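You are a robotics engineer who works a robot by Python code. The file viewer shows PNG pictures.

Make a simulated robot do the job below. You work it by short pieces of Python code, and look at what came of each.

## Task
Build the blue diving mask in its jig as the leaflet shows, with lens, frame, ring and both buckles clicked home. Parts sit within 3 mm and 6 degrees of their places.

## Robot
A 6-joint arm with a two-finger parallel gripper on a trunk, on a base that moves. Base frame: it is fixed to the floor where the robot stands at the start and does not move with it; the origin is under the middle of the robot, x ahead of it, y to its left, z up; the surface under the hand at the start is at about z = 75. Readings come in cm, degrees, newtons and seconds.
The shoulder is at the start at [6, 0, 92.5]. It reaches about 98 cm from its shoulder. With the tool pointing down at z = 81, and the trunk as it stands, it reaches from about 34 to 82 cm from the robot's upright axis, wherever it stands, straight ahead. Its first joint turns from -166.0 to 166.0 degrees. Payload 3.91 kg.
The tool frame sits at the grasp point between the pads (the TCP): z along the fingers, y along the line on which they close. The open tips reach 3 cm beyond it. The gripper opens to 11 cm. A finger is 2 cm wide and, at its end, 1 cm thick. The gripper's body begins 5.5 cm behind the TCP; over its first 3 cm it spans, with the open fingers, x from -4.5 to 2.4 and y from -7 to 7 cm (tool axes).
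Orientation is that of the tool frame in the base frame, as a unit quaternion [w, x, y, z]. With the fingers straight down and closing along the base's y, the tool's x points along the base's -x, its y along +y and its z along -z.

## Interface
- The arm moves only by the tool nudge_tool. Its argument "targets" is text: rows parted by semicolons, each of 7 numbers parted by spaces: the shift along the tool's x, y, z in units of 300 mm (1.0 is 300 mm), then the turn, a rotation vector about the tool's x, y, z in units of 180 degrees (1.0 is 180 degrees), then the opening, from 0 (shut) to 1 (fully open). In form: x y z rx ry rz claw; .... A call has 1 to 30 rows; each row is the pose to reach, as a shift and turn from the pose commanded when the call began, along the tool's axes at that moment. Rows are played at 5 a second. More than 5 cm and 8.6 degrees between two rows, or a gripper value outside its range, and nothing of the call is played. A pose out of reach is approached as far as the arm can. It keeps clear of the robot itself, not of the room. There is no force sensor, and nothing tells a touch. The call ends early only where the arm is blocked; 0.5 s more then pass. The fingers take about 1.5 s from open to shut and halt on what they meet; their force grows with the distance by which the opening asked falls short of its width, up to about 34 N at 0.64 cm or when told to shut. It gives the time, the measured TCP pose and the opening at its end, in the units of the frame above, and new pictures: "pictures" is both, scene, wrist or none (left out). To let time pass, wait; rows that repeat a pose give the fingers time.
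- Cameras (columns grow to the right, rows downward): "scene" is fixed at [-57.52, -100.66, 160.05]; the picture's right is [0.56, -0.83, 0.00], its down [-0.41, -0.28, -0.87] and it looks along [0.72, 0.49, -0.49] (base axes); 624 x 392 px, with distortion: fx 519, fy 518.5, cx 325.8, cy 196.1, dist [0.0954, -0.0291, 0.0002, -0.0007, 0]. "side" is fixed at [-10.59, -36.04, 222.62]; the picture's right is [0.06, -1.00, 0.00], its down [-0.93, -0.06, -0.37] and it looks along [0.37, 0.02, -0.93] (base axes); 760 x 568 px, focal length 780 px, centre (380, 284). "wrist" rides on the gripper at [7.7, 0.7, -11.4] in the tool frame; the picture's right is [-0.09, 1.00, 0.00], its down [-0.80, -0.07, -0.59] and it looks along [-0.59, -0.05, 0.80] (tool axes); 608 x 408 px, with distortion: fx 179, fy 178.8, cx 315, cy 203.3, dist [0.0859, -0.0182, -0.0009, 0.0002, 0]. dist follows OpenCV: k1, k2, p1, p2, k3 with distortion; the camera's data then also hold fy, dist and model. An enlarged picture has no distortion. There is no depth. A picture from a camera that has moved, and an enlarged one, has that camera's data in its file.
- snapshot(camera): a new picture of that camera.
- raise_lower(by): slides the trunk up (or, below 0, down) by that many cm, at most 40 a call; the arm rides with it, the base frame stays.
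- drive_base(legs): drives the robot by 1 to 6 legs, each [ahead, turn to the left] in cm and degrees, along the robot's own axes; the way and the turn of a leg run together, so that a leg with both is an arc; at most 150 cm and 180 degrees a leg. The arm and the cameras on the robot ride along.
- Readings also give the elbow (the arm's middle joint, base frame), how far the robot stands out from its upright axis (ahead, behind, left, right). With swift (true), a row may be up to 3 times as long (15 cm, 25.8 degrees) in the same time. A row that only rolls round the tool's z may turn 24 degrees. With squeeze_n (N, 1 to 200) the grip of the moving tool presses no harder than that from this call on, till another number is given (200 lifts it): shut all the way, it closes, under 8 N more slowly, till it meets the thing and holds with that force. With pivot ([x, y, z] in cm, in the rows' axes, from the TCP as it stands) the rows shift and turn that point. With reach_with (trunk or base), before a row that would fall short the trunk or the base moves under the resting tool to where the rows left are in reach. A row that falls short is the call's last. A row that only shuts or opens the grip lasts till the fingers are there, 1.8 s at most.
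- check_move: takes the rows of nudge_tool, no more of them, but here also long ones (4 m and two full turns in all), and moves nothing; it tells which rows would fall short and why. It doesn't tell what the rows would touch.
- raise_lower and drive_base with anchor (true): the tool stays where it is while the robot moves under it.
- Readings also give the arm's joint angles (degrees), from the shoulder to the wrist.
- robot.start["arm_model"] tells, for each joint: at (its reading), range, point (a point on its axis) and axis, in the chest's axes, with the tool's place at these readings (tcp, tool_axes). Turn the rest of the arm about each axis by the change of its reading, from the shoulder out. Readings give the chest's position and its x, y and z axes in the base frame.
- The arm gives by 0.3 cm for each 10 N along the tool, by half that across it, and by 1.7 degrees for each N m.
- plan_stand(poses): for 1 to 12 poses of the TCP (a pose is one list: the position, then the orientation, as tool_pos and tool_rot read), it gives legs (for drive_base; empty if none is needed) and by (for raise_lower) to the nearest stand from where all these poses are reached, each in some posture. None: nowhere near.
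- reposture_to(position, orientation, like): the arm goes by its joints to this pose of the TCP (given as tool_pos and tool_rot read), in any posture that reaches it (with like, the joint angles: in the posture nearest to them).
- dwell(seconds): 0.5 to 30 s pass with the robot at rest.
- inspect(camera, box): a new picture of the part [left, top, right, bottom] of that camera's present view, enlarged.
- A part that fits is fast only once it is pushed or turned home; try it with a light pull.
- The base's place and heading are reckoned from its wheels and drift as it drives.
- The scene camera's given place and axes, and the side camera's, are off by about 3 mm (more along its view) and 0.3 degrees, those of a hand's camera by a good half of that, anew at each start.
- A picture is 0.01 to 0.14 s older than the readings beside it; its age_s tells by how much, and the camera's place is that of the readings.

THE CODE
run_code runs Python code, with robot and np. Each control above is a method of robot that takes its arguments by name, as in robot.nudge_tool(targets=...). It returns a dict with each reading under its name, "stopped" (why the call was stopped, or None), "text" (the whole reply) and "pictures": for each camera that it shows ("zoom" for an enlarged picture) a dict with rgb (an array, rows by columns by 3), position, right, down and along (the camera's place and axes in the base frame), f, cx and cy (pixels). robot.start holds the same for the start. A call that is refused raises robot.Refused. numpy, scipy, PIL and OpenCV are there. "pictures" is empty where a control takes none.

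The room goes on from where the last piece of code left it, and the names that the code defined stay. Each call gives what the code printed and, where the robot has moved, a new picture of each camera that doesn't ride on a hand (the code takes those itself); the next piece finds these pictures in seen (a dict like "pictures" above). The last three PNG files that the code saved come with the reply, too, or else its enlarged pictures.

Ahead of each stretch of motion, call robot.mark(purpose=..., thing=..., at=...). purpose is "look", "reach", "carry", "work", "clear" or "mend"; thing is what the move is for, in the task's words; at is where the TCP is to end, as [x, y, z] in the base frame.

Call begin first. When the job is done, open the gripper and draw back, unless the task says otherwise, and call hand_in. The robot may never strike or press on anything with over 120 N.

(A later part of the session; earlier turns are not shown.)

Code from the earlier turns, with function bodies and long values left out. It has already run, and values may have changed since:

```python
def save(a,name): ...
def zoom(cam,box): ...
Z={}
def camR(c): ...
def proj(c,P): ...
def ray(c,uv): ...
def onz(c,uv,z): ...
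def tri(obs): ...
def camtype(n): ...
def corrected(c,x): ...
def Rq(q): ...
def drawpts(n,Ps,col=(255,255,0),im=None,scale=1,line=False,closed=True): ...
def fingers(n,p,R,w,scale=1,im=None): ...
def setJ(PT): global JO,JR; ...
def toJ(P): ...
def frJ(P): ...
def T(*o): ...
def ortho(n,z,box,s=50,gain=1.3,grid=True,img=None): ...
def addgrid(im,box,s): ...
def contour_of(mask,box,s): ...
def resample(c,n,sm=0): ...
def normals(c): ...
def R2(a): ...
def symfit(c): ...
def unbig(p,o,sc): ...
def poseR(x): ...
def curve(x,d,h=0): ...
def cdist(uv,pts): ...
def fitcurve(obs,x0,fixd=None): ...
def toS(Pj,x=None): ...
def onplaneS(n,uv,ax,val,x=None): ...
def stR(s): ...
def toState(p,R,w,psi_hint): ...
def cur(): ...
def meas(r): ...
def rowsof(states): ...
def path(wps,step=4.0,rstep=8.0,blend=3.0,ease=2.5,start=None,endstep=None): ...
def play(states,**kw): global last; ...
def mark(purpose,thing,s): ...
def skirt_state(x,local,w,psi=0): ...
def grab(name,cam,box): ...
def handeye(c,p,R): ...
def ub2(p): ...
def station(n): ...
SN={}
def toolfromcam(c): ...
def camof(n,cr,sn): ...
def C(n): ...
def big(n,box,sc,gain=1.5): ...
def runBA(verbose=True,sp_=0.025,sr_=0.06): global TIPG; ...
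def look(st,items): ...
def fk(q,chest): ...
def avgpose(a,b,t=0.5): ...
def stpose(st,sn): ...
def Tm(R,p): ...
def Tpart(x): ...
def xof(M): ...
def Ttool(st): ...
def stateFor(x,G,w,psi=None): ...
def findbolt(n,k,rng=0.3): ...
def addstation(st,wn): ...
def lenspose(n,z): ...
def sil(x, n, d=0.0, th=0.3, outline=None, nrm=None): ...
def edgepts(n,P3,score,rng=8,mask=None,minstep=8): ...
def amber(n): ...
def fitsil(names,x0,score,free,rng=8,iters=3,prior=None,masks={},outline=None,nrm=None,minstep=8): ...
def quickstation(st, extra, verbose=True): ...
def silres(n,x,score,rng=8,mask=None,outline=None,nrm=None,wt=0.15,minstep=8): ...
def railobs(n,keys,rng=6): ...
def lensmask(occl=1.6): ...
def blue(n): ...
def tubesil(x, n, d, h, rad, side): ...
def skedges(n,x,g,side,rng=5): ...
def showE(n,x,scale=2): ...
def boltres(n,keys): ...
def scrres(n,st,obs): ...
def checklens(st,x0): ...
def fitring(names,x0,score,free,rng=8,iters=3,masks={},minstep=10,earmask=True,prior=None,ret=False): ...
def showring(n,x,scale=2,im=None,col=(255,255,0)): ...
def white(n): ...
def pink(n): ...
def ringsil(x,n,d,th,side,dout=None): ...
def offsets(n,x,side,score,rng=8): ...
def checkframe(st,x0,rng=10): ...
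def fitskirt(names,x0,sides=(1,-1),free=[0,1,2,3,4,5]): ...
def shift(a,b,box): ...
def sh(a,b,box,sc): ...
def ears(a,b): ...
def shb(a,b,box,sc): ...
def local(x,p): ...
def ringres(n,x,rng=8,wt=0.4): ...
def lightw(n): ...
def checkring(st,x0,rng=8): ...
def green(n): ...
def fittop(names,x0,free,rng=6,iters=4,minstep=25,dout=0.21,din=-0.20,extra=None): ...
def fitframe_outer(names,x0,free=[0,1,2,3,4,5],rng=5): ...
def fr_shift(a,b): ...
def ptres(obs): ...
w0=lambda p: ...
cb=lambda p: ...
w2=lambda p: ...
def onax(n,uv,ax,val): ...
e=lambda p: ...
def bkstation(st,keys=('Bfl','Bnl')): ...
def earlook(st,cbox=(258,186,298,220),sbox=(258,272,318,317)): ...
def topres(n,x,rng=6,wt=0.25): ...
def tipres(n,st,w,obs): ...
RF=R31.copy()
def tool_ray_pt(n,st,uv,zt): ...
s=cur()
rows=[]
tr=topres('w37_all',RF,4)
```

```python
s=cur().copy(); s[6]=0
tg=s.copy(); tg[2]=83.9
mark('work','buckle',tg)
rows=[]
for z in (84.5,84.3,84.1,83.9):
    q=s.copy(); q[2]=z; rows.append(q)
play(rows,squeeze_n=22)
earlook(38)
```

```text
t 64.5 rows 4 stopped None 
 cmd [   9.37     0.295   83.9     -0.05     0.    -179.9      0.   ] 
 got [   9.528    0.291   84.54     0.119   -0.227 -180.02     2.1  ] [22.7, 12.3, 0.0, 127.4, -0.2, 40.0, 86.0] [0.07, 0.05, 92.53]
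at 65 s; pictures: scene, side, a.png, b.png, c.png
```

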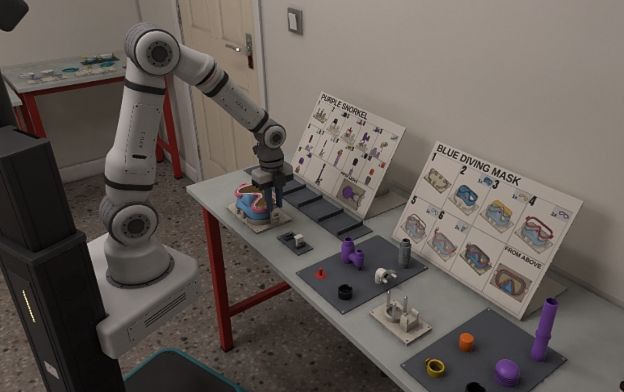

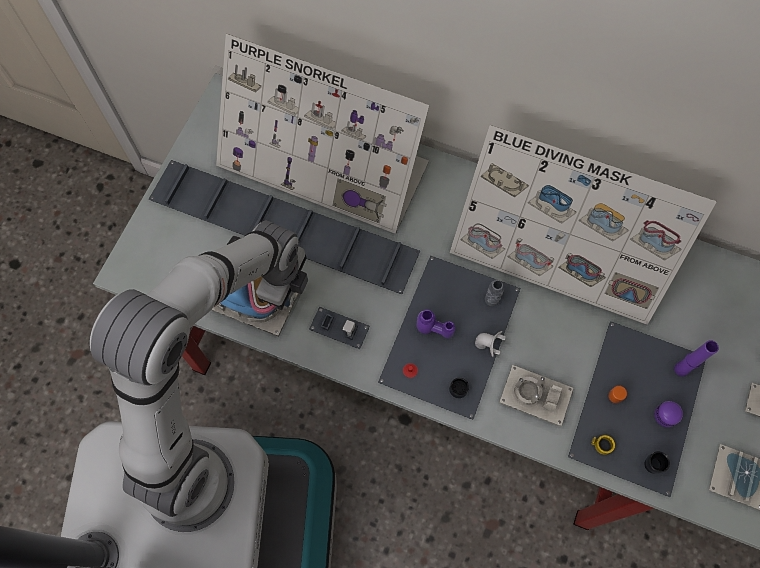

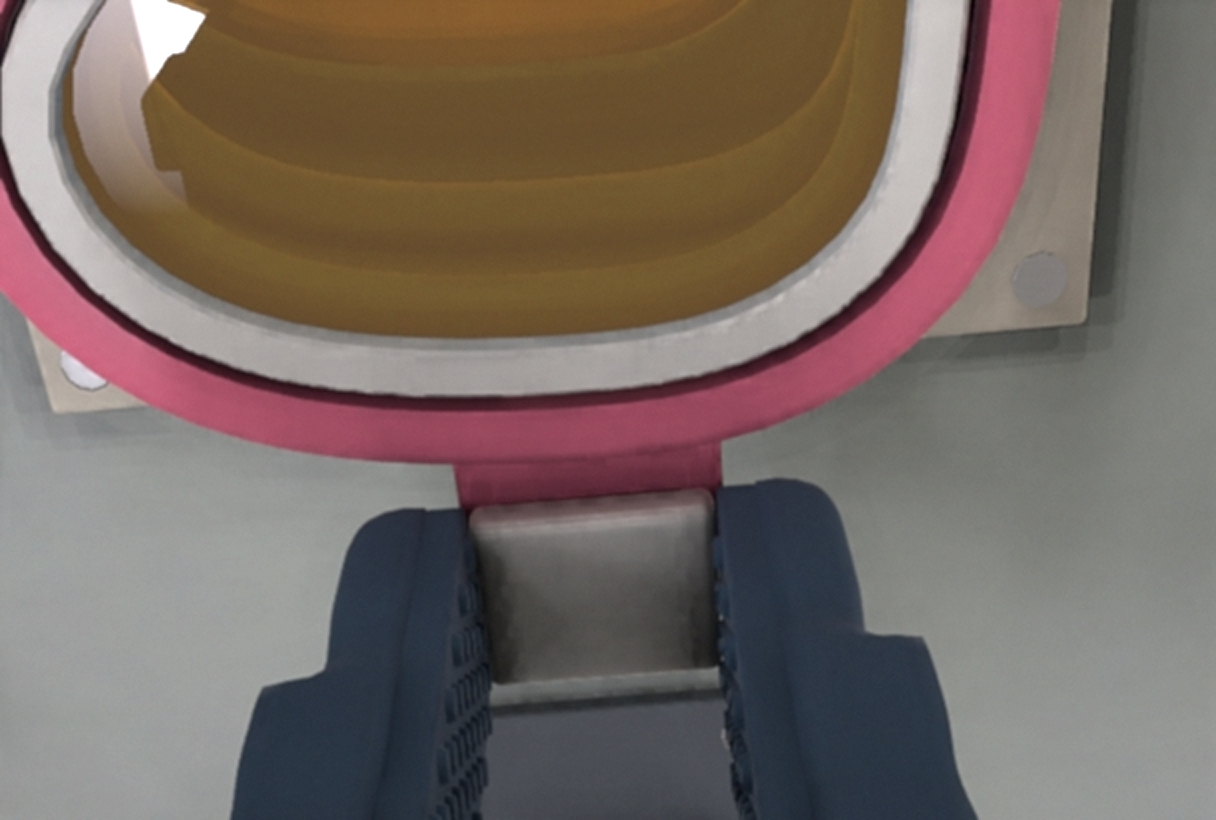

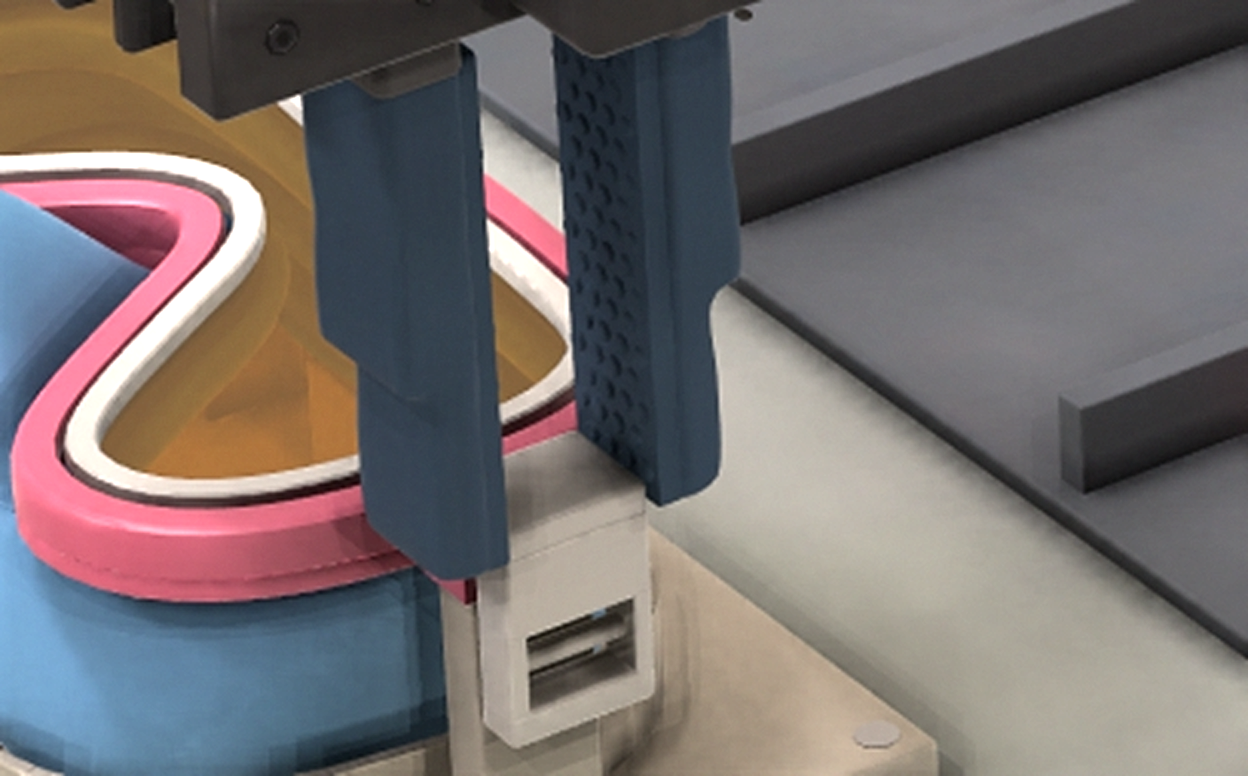

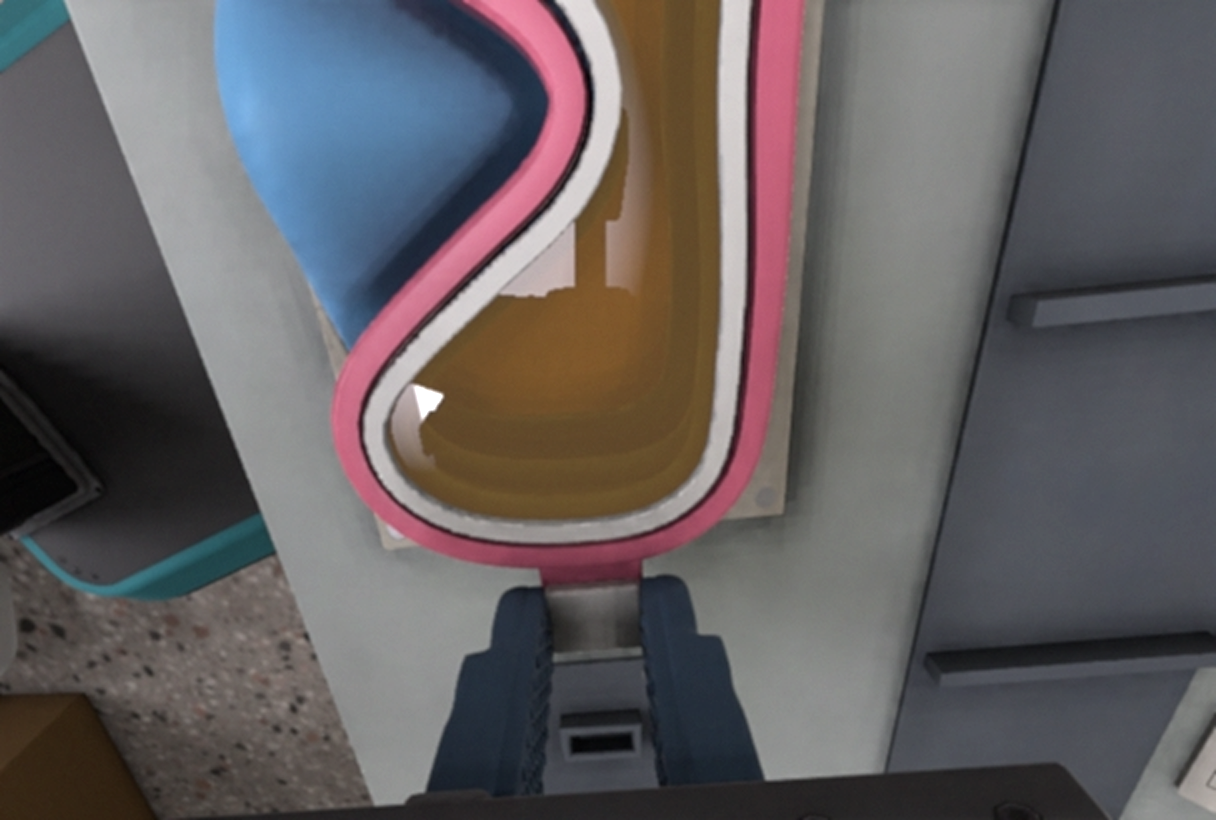

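```python
import cv2
def tm(a,b,box,r=14):
    A=Z[a]['rgb'].astype(np.float32);B=Z[b]['rgb'].astype(np.float32)
    x0,y0,x1,y1=box; t=A[y0:y1,x0:x1]; X0=max(0,x0-r);Y0=max(0,y0-r); s=B[Y0:y1+r,X0:x1+r]
    m=cv2.matchTemplate(s,t,cv2.TM_CCOEFF_NORMED); j,i=np.unravel_index(m.argmax(),m.shape)
    def sub(v): return 0.5*(v[0]-v[2])/(v[0]-2*v[1]+v[2]) if len(v)==3 else 0
    return np.round([X0+i+sub(m[j,max(i-1,0):i+2])-x0,Y0+j+sub(m[max(j-1,0):j+2,i])-y0,m.max()],2)
for a,b in (('c36_bk','c37_bk'),('c37_bk','c38_bk')):
    print(a,b)
    for nm,bx in dict(buckle=(255,290,322,350),finger=(290,190,365,245),ear=(205,272,236,304),frame_end=(20,250,170,305),nose=(20,75,135,140),bolt=(420,355,455,380)).items():
        print('  ',nm,tm(a,b,bx,30))
c=C('c38_bk'); print(proj(c,frJ(np.array([[9.3,0.4,81.],[9.3,0.4,80.],[10.3,0.4,81.]]))))
for st in ('36','37','38'):
    b2=boltres('w%s_bk'%st,['Jfr'])
from PIL import Image
ims=[big(n,(170,220,350,388),5,1.8) for n in ('c37_bk','c38_bk')]
save(np.hstack([np.array(i) for i in ims]),'a.png')
```

```text
c36_bk c37_bk
   buckle [-1.61 16.78  0.98]
   finger [-1.51 16.78  0.99]
   ear [-0.03  1.9   0.78]
   frame_end [-0.09  0.25  0.99]
   nose [0.3  0.17 0.99]
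   bolt [ 0.12 -0.01  0.97]
c37_bk c38_bk
   buckle [1.22 6.8  0.98]
   finger [2.26 7.4  0.99]
   ear [1.12 3.97 0.84]
   frame_end [2.68 2.16 0.99]
   nose [ 1.32 -2.64  0.97]
   bolt [ 0.02 -0.02  0.98]
[[271.234 268.102]
 [273.216 301.286]
 [292.296 284.192]]
[('Jfr', np.float64(1.5), array([ 0.3 ,  0.27, -0.  ]))]
[('Jfr', np.float64(1.5), array([ 0.29,  0.29, -0.  ]))]
[('Jfr', np.float64(1.2), array([ 0.3 ,  0.16, -0.  ]))]
at 65 s; pictures: a.png
```

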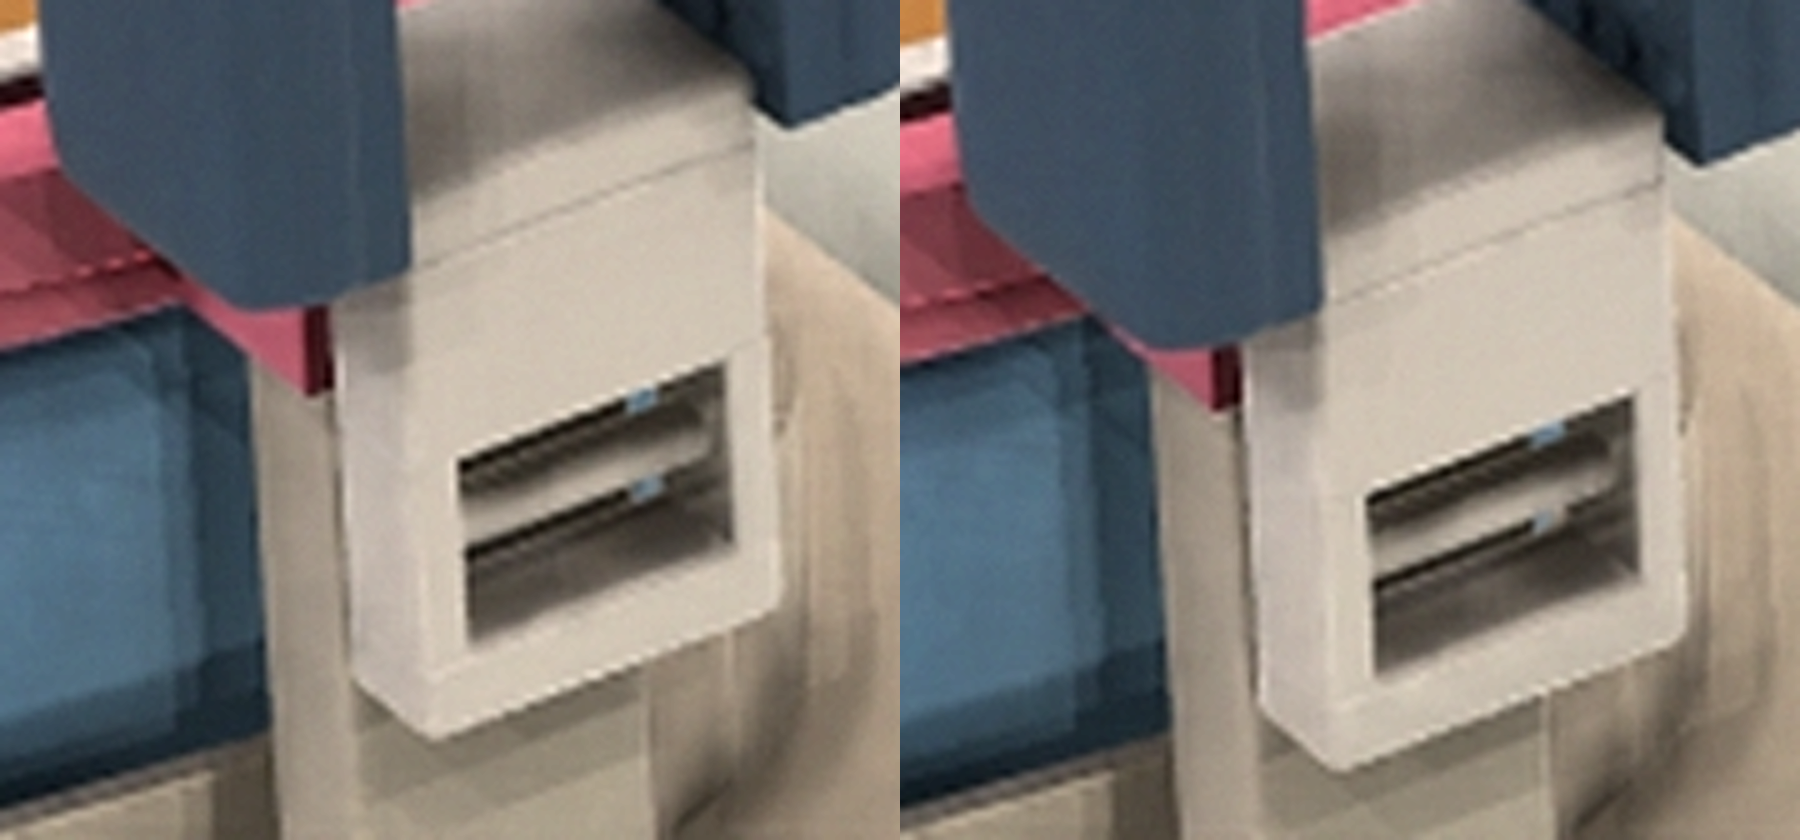

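```python
s=cur().copy(); s[6]=0
tg=s.copy(); tg[2]=84.95
mark('work','buckle',tg)
rows=[]
for z in (84.25,84.6,84.95):
    q=s.copy(); q[2]=z; rows.append(q)
play(rows,squeeze_n=22)
earlook(39)
for a,b in (('c37_bk','c39_bk'),):
    for nm,bx in dict(buckle=(255,290,322,350),finger=(290,190,365,245),ear=(215,282,236,304),frame_end=(20,250,170,305),nose=(20,75,135,140),bolt=(420,355,455,380)).items():
        print('  ',nm,tm(a,b,bx,30))
ims=[big(n,(170,220,350,388),3,1.8) for n in ('c37_bk','c38_bk','c39_bk')]
save(np.hstack([np.array(i) for i in ims]),'c.png')
```

```text
t 65.4 rows 3 stopped None 
 cmd [   9.37     0.295   84.95    -0.05     0.    -179.9      0.   ] 
 got [   9.294    0.202   84.99     0.026   -0.16  -180.021    2.08 ] [22.6, 11.7, 0.0, 127.3, -0.4, 41.0, 86.3] [-0.1, 0.06, 92.42]
   buckle [-2.04 -6.17  0.99]
   finger [-0.81 -5.48  0.99]
   ear [-1.27 -6.76  0.82]
   frame_end [ -0.3  -11.05   0.99]
   nose [ -1.61 -14.9    0.98]
   bolt [-0.   -0.03  0.99]
at 65 s; pictures: scene, side, a.png, b.png, c.png
```

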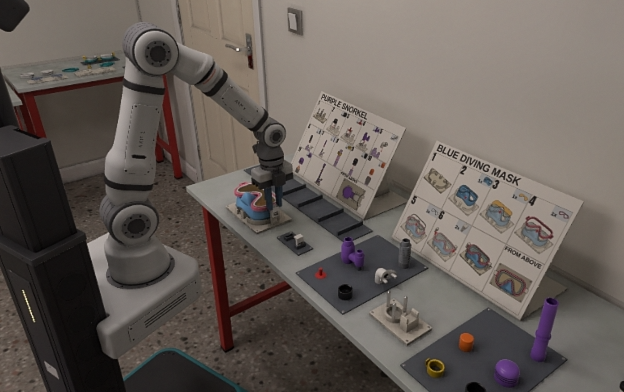

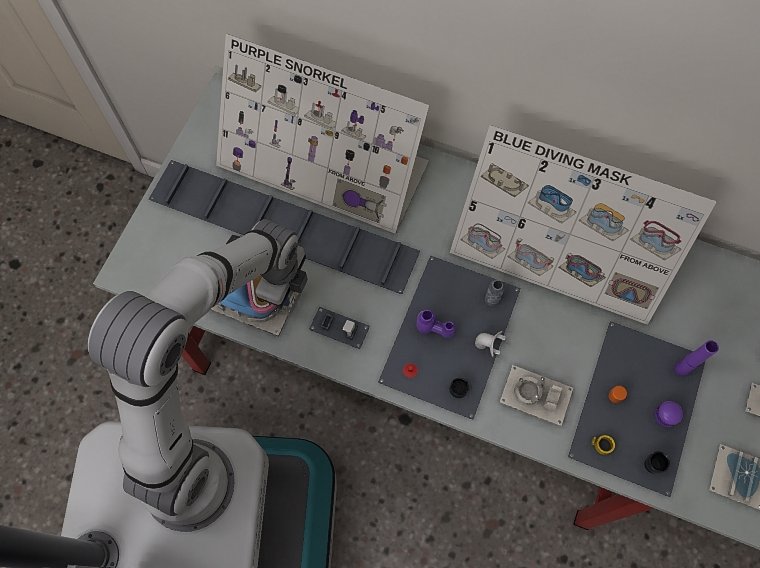

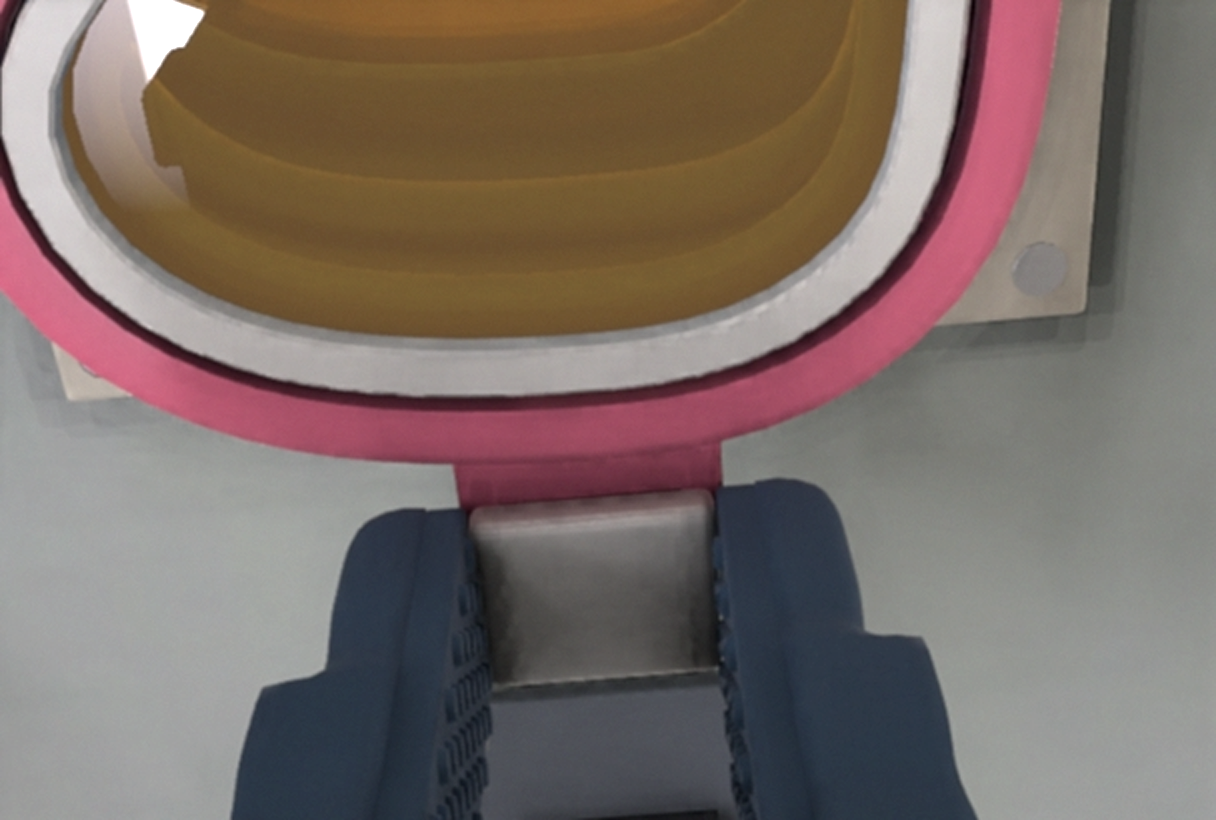

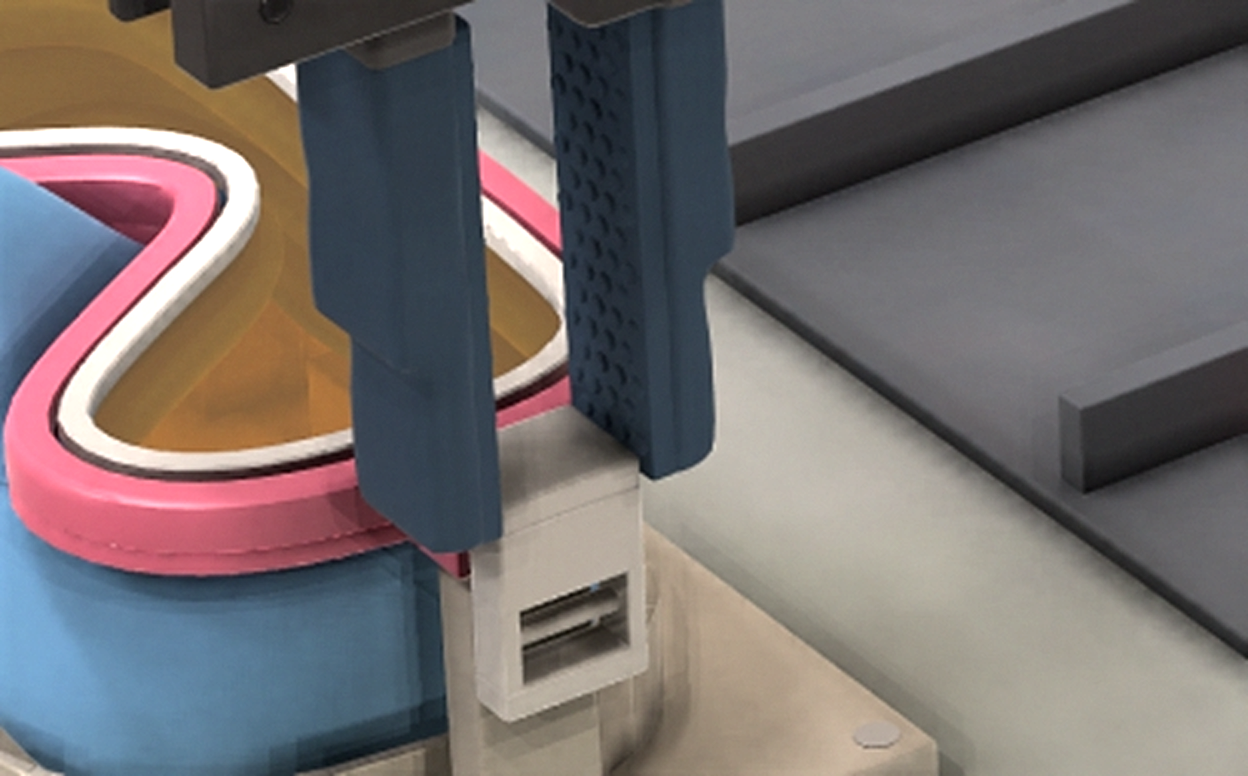

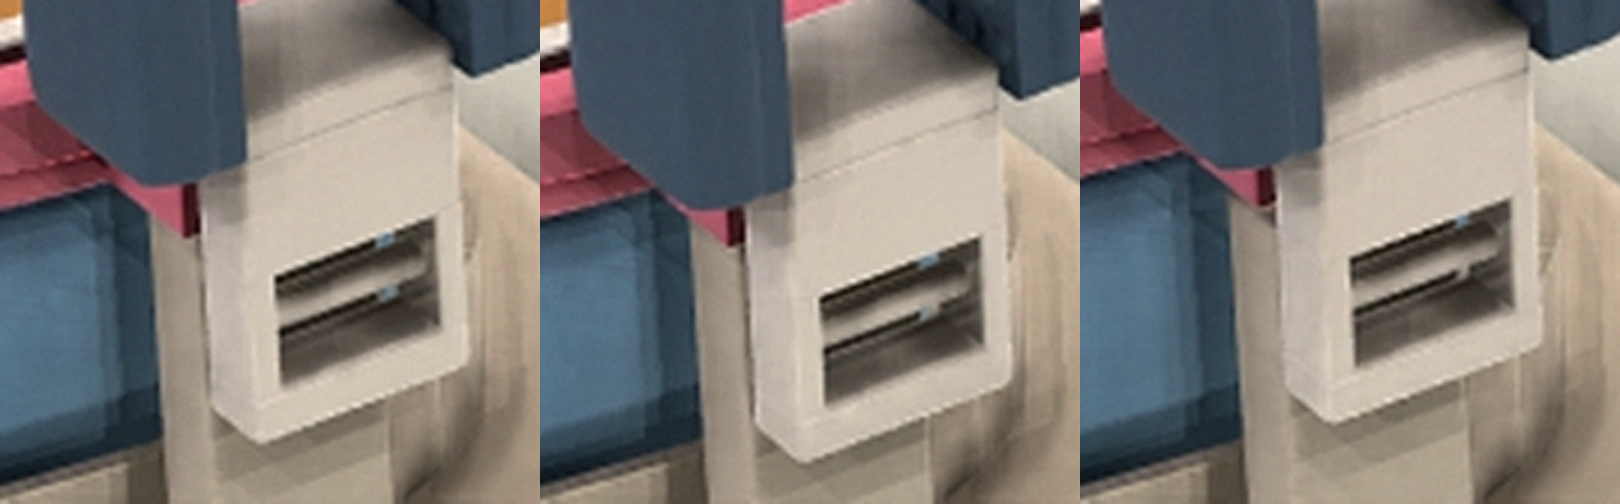

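```python
s=cur().copy(); s[6]=0
a=s.copy(); a[2]=84.7; b=s.copy(); b[2]=84.45
mark('work','buckle',b)
play([a,b],squeeze_n=22)
o=b.copy(); o[6]=3.7
up=o.copy(); up[2]=86.0; up[0]=9.6
mark('clear','buckle',up)
play([o],squeeze_n=200)
look(40,[('bk','scene',[258,186,298,220]),('m','scene',[228,178,290,226]),('all','wrist',[170,0,470,230]),('bk','wrist',[262,115,372,200])])
for a_,b_ in (('c37_bk','c40_bk'),):
    for nm,bx in dict(buckle=(255,290,322,350),frame_end=(20,250,150,305),nose=(20,75,120,140),bolt=(420,355,455,380)).items():
        print('  ',nm,tm(a_,b_,bx,30))
save(big('w40_bk',(0,0,608,410),2,1.4),'a.png');save(big('c40_bk',(0,0,624,388),2,1.6),'b.png');save(big('c40_m',(0,0,624,388),2,1.6),'c.png')
```

```text
t 66.1 rows 2 stopped None 
 cmd [   9.37     0.295   84.45    -0.05     0.    -179.9      0.   ] 
 got [   9.42     0.171   84.42    -0.067   -0.093 -180.114    2.08 ] [22.6, 12.2, 0.0, 127.5, -0.2, 40.4, 86.2] [-0.1, 0.06, 92.44]
t 66.9 rows 1 stopped None 
 cmd [   9.37     0.295   84.45    -0.05     0.    -179.9      3.7  ] 
 got [   9.281    0.272   84.51    -0.134   -0.186 -180.021    3.7  ] [22.5, 12.3, 0.0, 127.4, -0.3, 40.4, 86.3] [-0.1, 0.06, 92.43]
   buckle [-2.98  2.07  0.99]
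   frame_end [-3.32 -1.19  0.99]
   nose [-2.35 -0.5   0.98]
   bolt [ 0.01 -0.01  0.99]
at 67 s; pictures: scene, side, a.png, b.png, c.png
```

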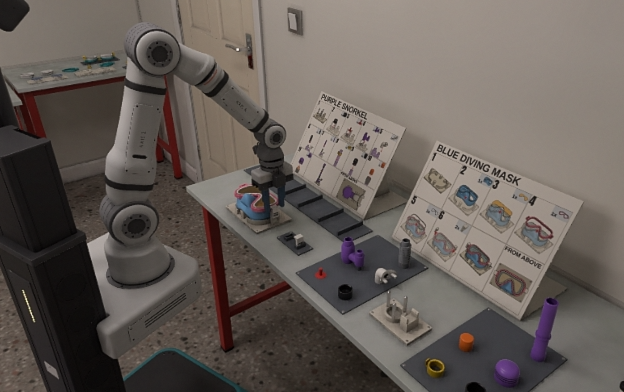

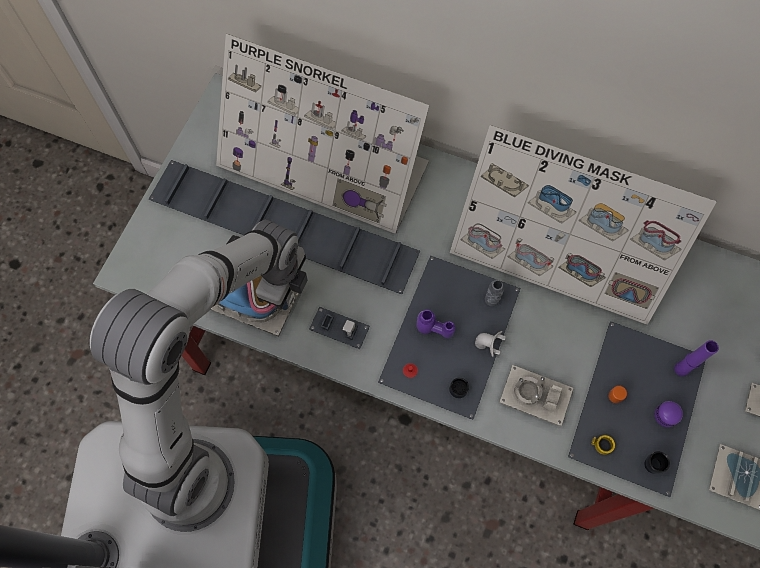

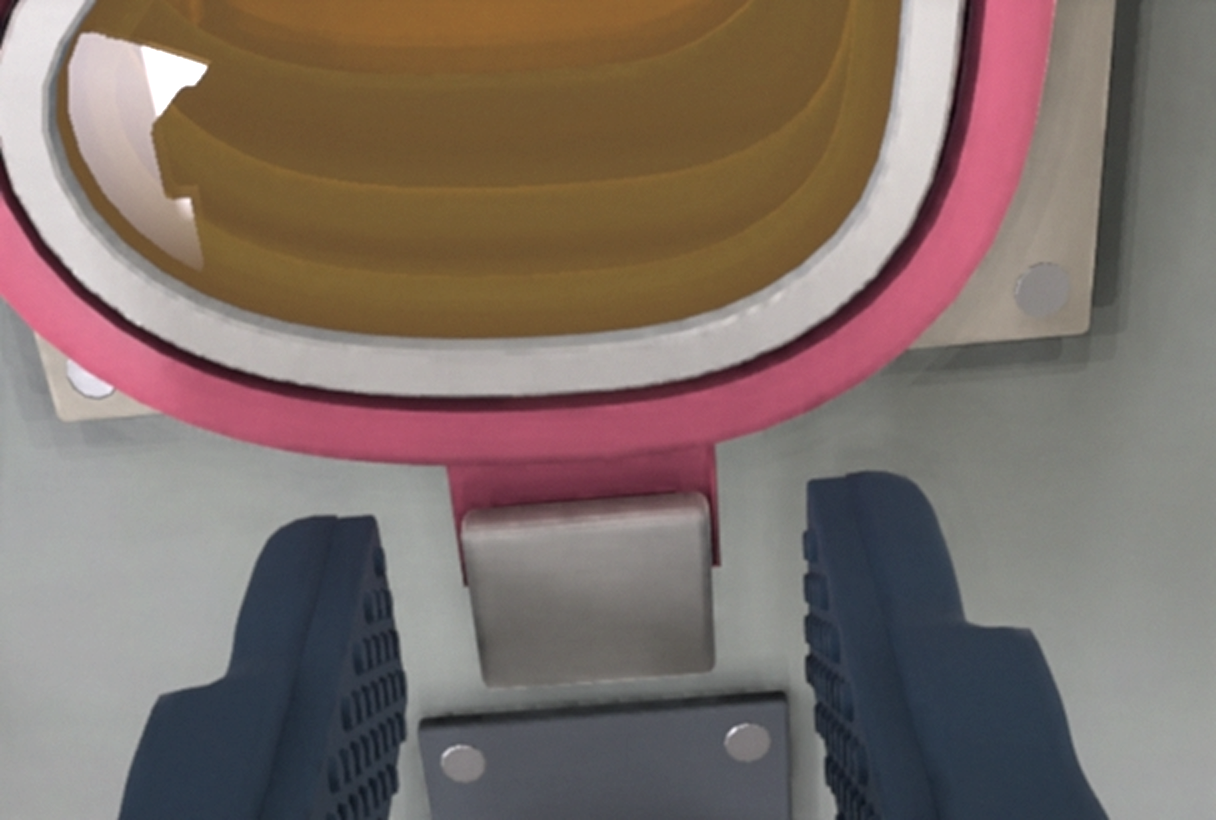

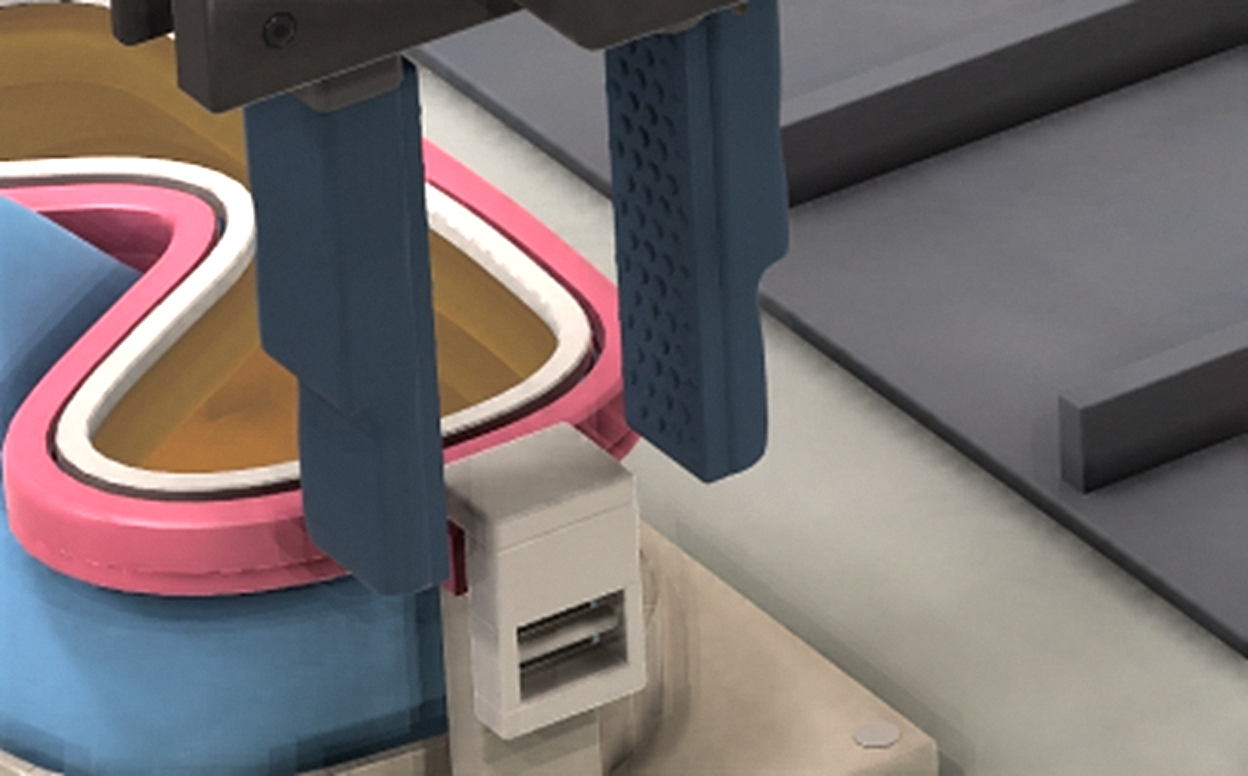

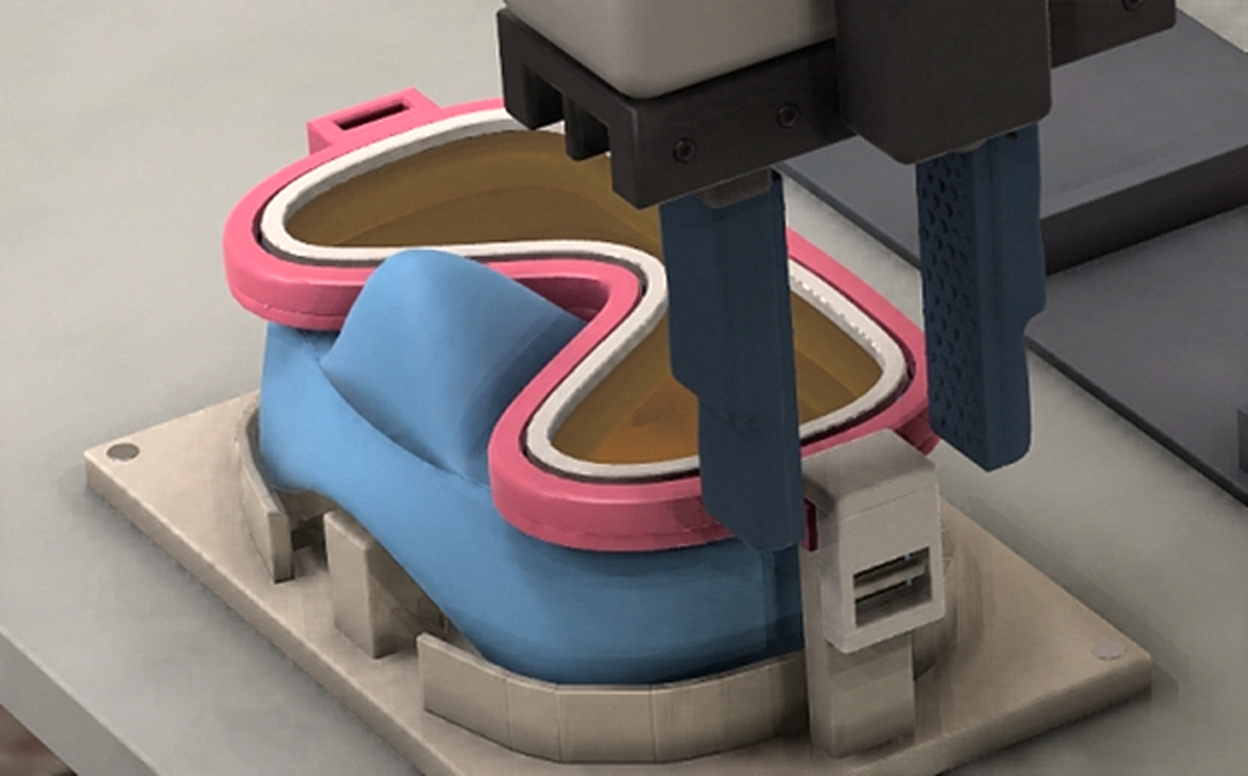

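```python
s=cur().copy()
up=s.copy(); up[2]=86.2; up[0]=10.2
hv=np.array([22.2,-0.04,82.3,-0.05,0,-179.9,3.7])
mid=hv.copy(); mid[2]=85.5; mid[0]=21.0
P=path([up,mid,hv],step=3.5,blend=[1.2,3.0],ease=2.0)
print(P.round(2))
mark('reach','buckle',hv)
play(P,squeeze_n=200)
look(41,[('all','wrist',[170,0,470,230]),('bk','wrist',[262,115,372,200]),('bk','scene',[268,212,320,255]),('m','scene',[228,178,290,226]),('m','side',[195,248,297,326])])
addstation('41','w41_all')
save(big('w41_bk',(0,0,608,410),2,1.4),'a.png');save(big('c41_bk',(0,0,624,388),2,1.6),'b.png');save(big('w41_all',(0,0,608,410),2,1.3),'c.png')
```

```text
[[   9.7     0.29   85.14   -0.05    0.   -179.9     3.7 ]
 [  11.59    0.25   86.11   -0.05    0.   -179.9     3.7 ]
 [  14.65    0.16   85.91   -0.05    0.   -179.9     3.7 ]
 [  17.7     0.06   85.71   -0.05    0.   -179.9     3.7 ]
 [  20.59   -0.02   84.84   -0.05    0.   -179.9     3.7 ]
 [  21.93   -0.04   83.02   -0.05    0.   -179.9     3.7 ]
 [  22.2    -0.04   82.3    -0.05    0.   -179.9     3.7 ]]
t 68.7 rows 7 stopped None 
 cmd [  22.2    -0.04   82.3    -0.05    0.   -179.9     3.7 ] 
 got [  22.253   -0.073   82.45    -0.227   -0.119 -180.021    3.7  ] [40.6, 17.6, 0.0, 124.2, -0.2, 38.3, 68.1] [-0.1, 0.05, 92.44]
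at 69 s; pictures: scene, side, a.png, b.png, c.png
```

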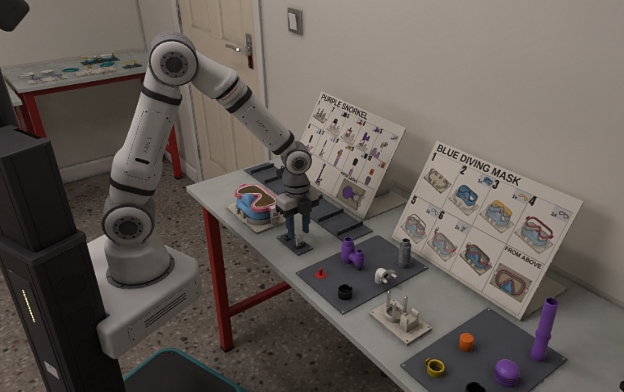

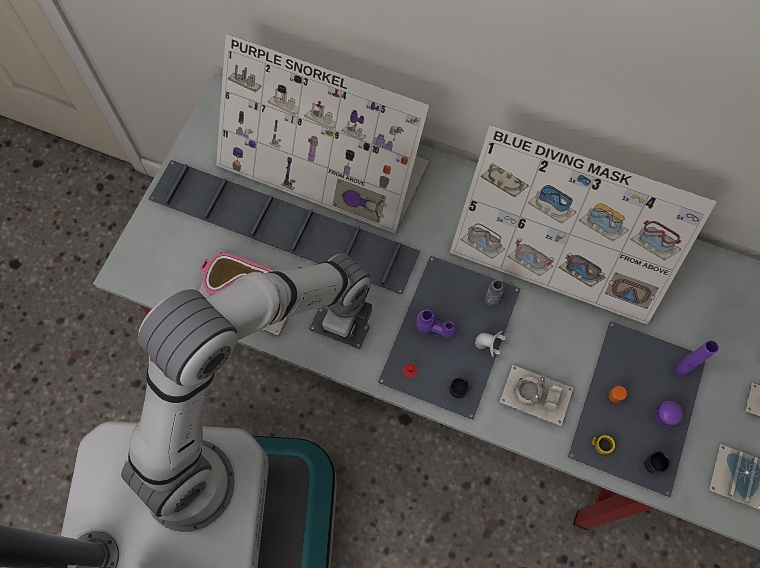

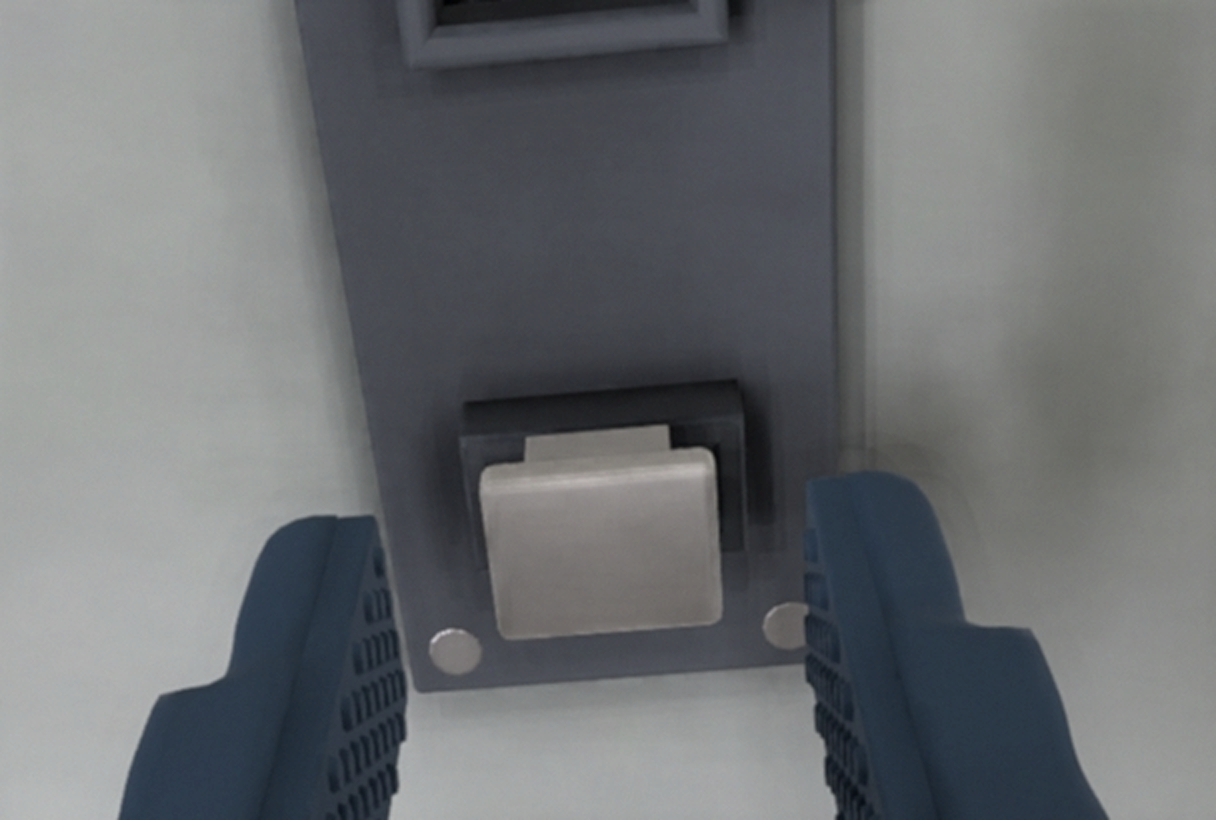

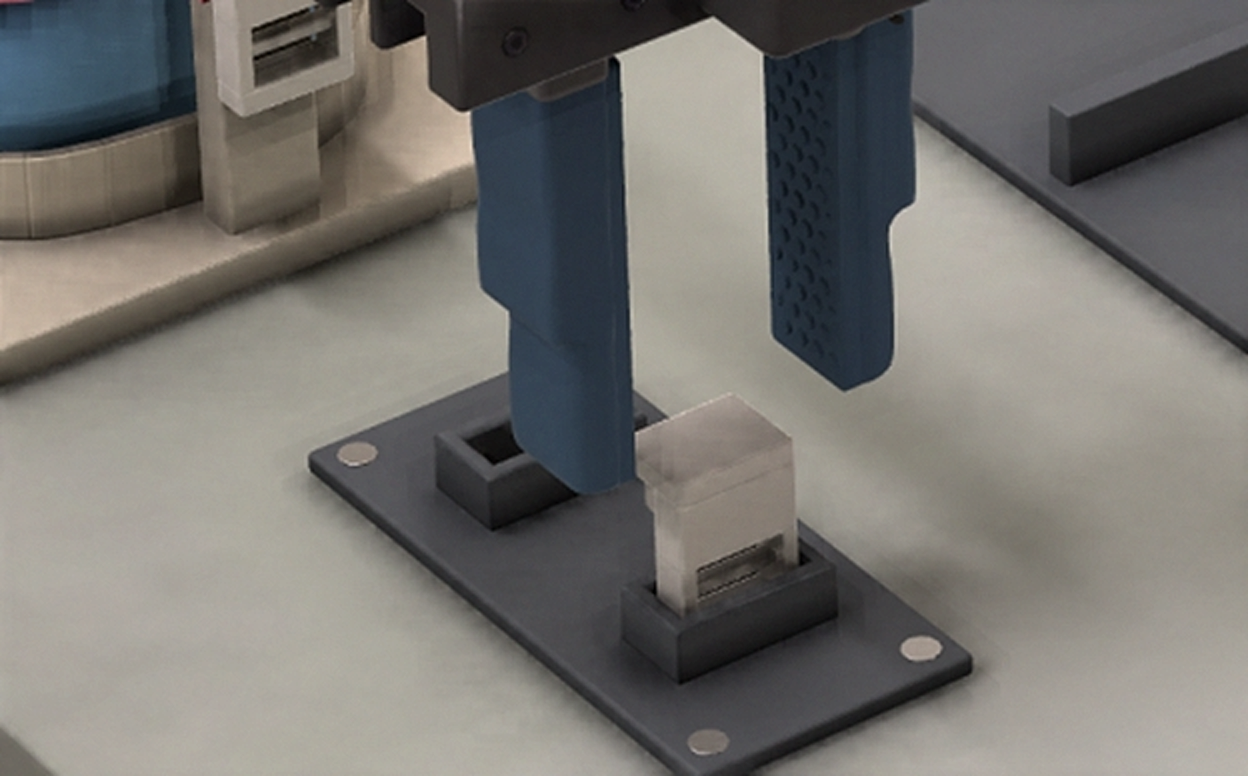

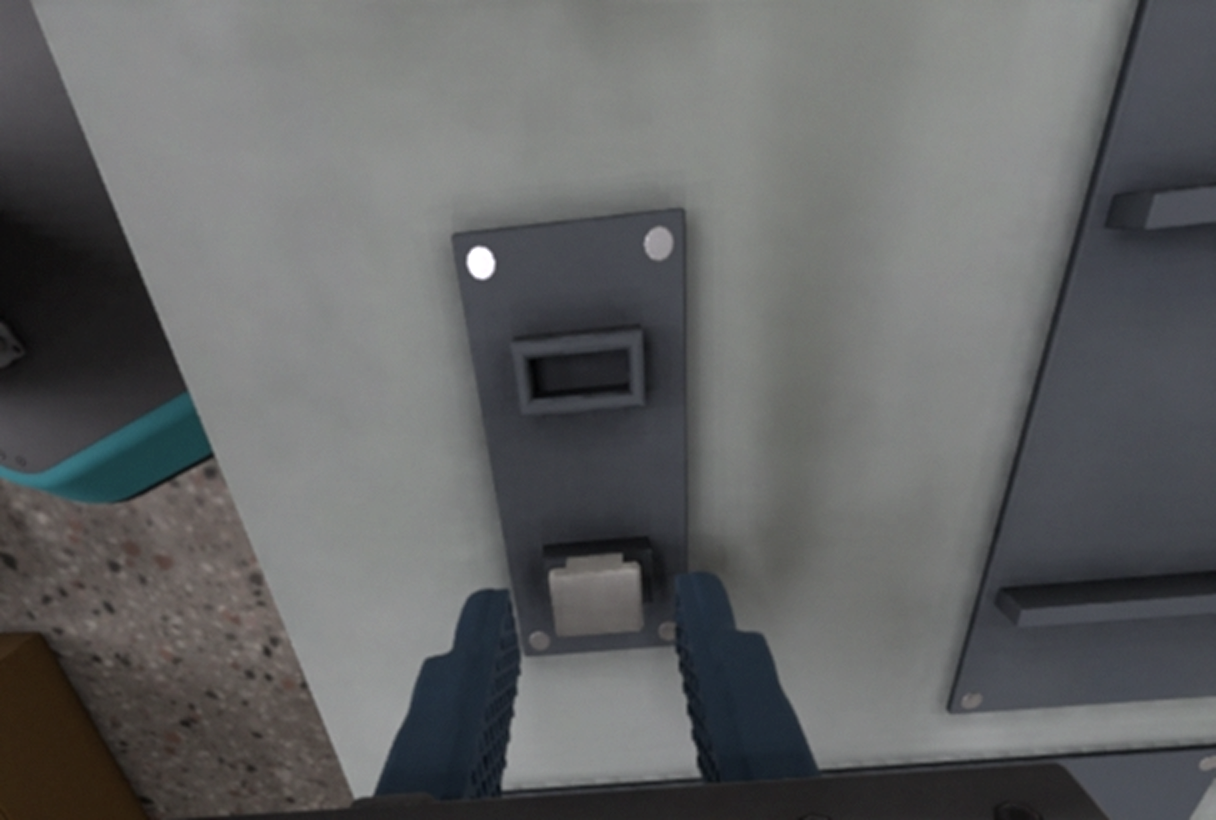

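```python
b1=boltres('w41_all',['Bfl','Bnl'])
b2=ptres([('w41_bk','Bnr',(455/2-0.25,651/2-0.25)),('w41_bk','Bfr',(789/2-0.25,625.5/2-0.25))])
quickstation('41',lambda sn:np.r_[b1(sn),b2(sn)])
print(b1(SN),b2(SN))
cc=np.array([[480,480],[716,460],[722,624],[499,640]])/2-0.25
print(toJ(onz(C('w41_bk'),cc,78.62)))
print(tool_ray_pt('w41_bk','41',np.array([[525,437],[669,425]])/2-0.25,stpose('41',SN)[0][2]-77.28))
print([k for k in Z if k[:3] in('w33','w32','w34','w31')])
print({k:toState(*stpose(k,SN),0,-180)[:6] for k in ('31','32','33','34') if k in SN})
save(big('w32_bk2',(0,0,608,410),2,1.4),'a.png');save(big('w33_bk',(0,0,608,410),2,1.4),'b.png');save(big('w34_bk',(0,0,608,410),2,1.4),'c.png')
```

```text
[('Bfl', np.float64(3.5), array([-0.02, -0.05, -0.  ])), ('Bnl', np.float64(5.3), array([-0.  , -0.06, -0.  ]))]
41 true [  22.181   -0.044   82.268   -0.068   -0.069 -180.145] cmd [  22.2    -0.04   82.3    -0.05    0.   -179.9 ] rms 0.56
[ 0.696  0.566 -0.093 -0.171] [ 0.354 -0.078 -0.61  -0.221]
[[21.253 -1.078 78.62 ]
 [21.25   1.108 78.62 ]
 [22.97   1.085 78.62 ]
 [22.954 -1.108 78.62 ]]
(array([[ 0.741, -0.674,  4.988],
       [ 0.741,  0.757,  4.988]]), array([[21.445, -0.723, 77.28 ],
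       [21.448,  0.709, 77.278]]))
['w31_ring', 'w32_all', 'w32_bk', 'w32_ear', 'w32_bk2', 'w33_all', 'w33_bk', 'w34_all', 'w34_bk']
{'31': array([  -0.064,    2.216,   84.575,    0.115,    0.046, -180.25 ]), '32': array([  16.901,   -0.015,   83.128,   -0.003,   -0.008, -180.154]), '33': array([  16.933,    0.016,   81.256,    0.033,   -0.099, -180.108]), '34': array([  17.033,    0.   ,   81.332,   -0.044,   -0.018, -180.099])}
at 69 s; pictures: a.png, b.png, c.png
```

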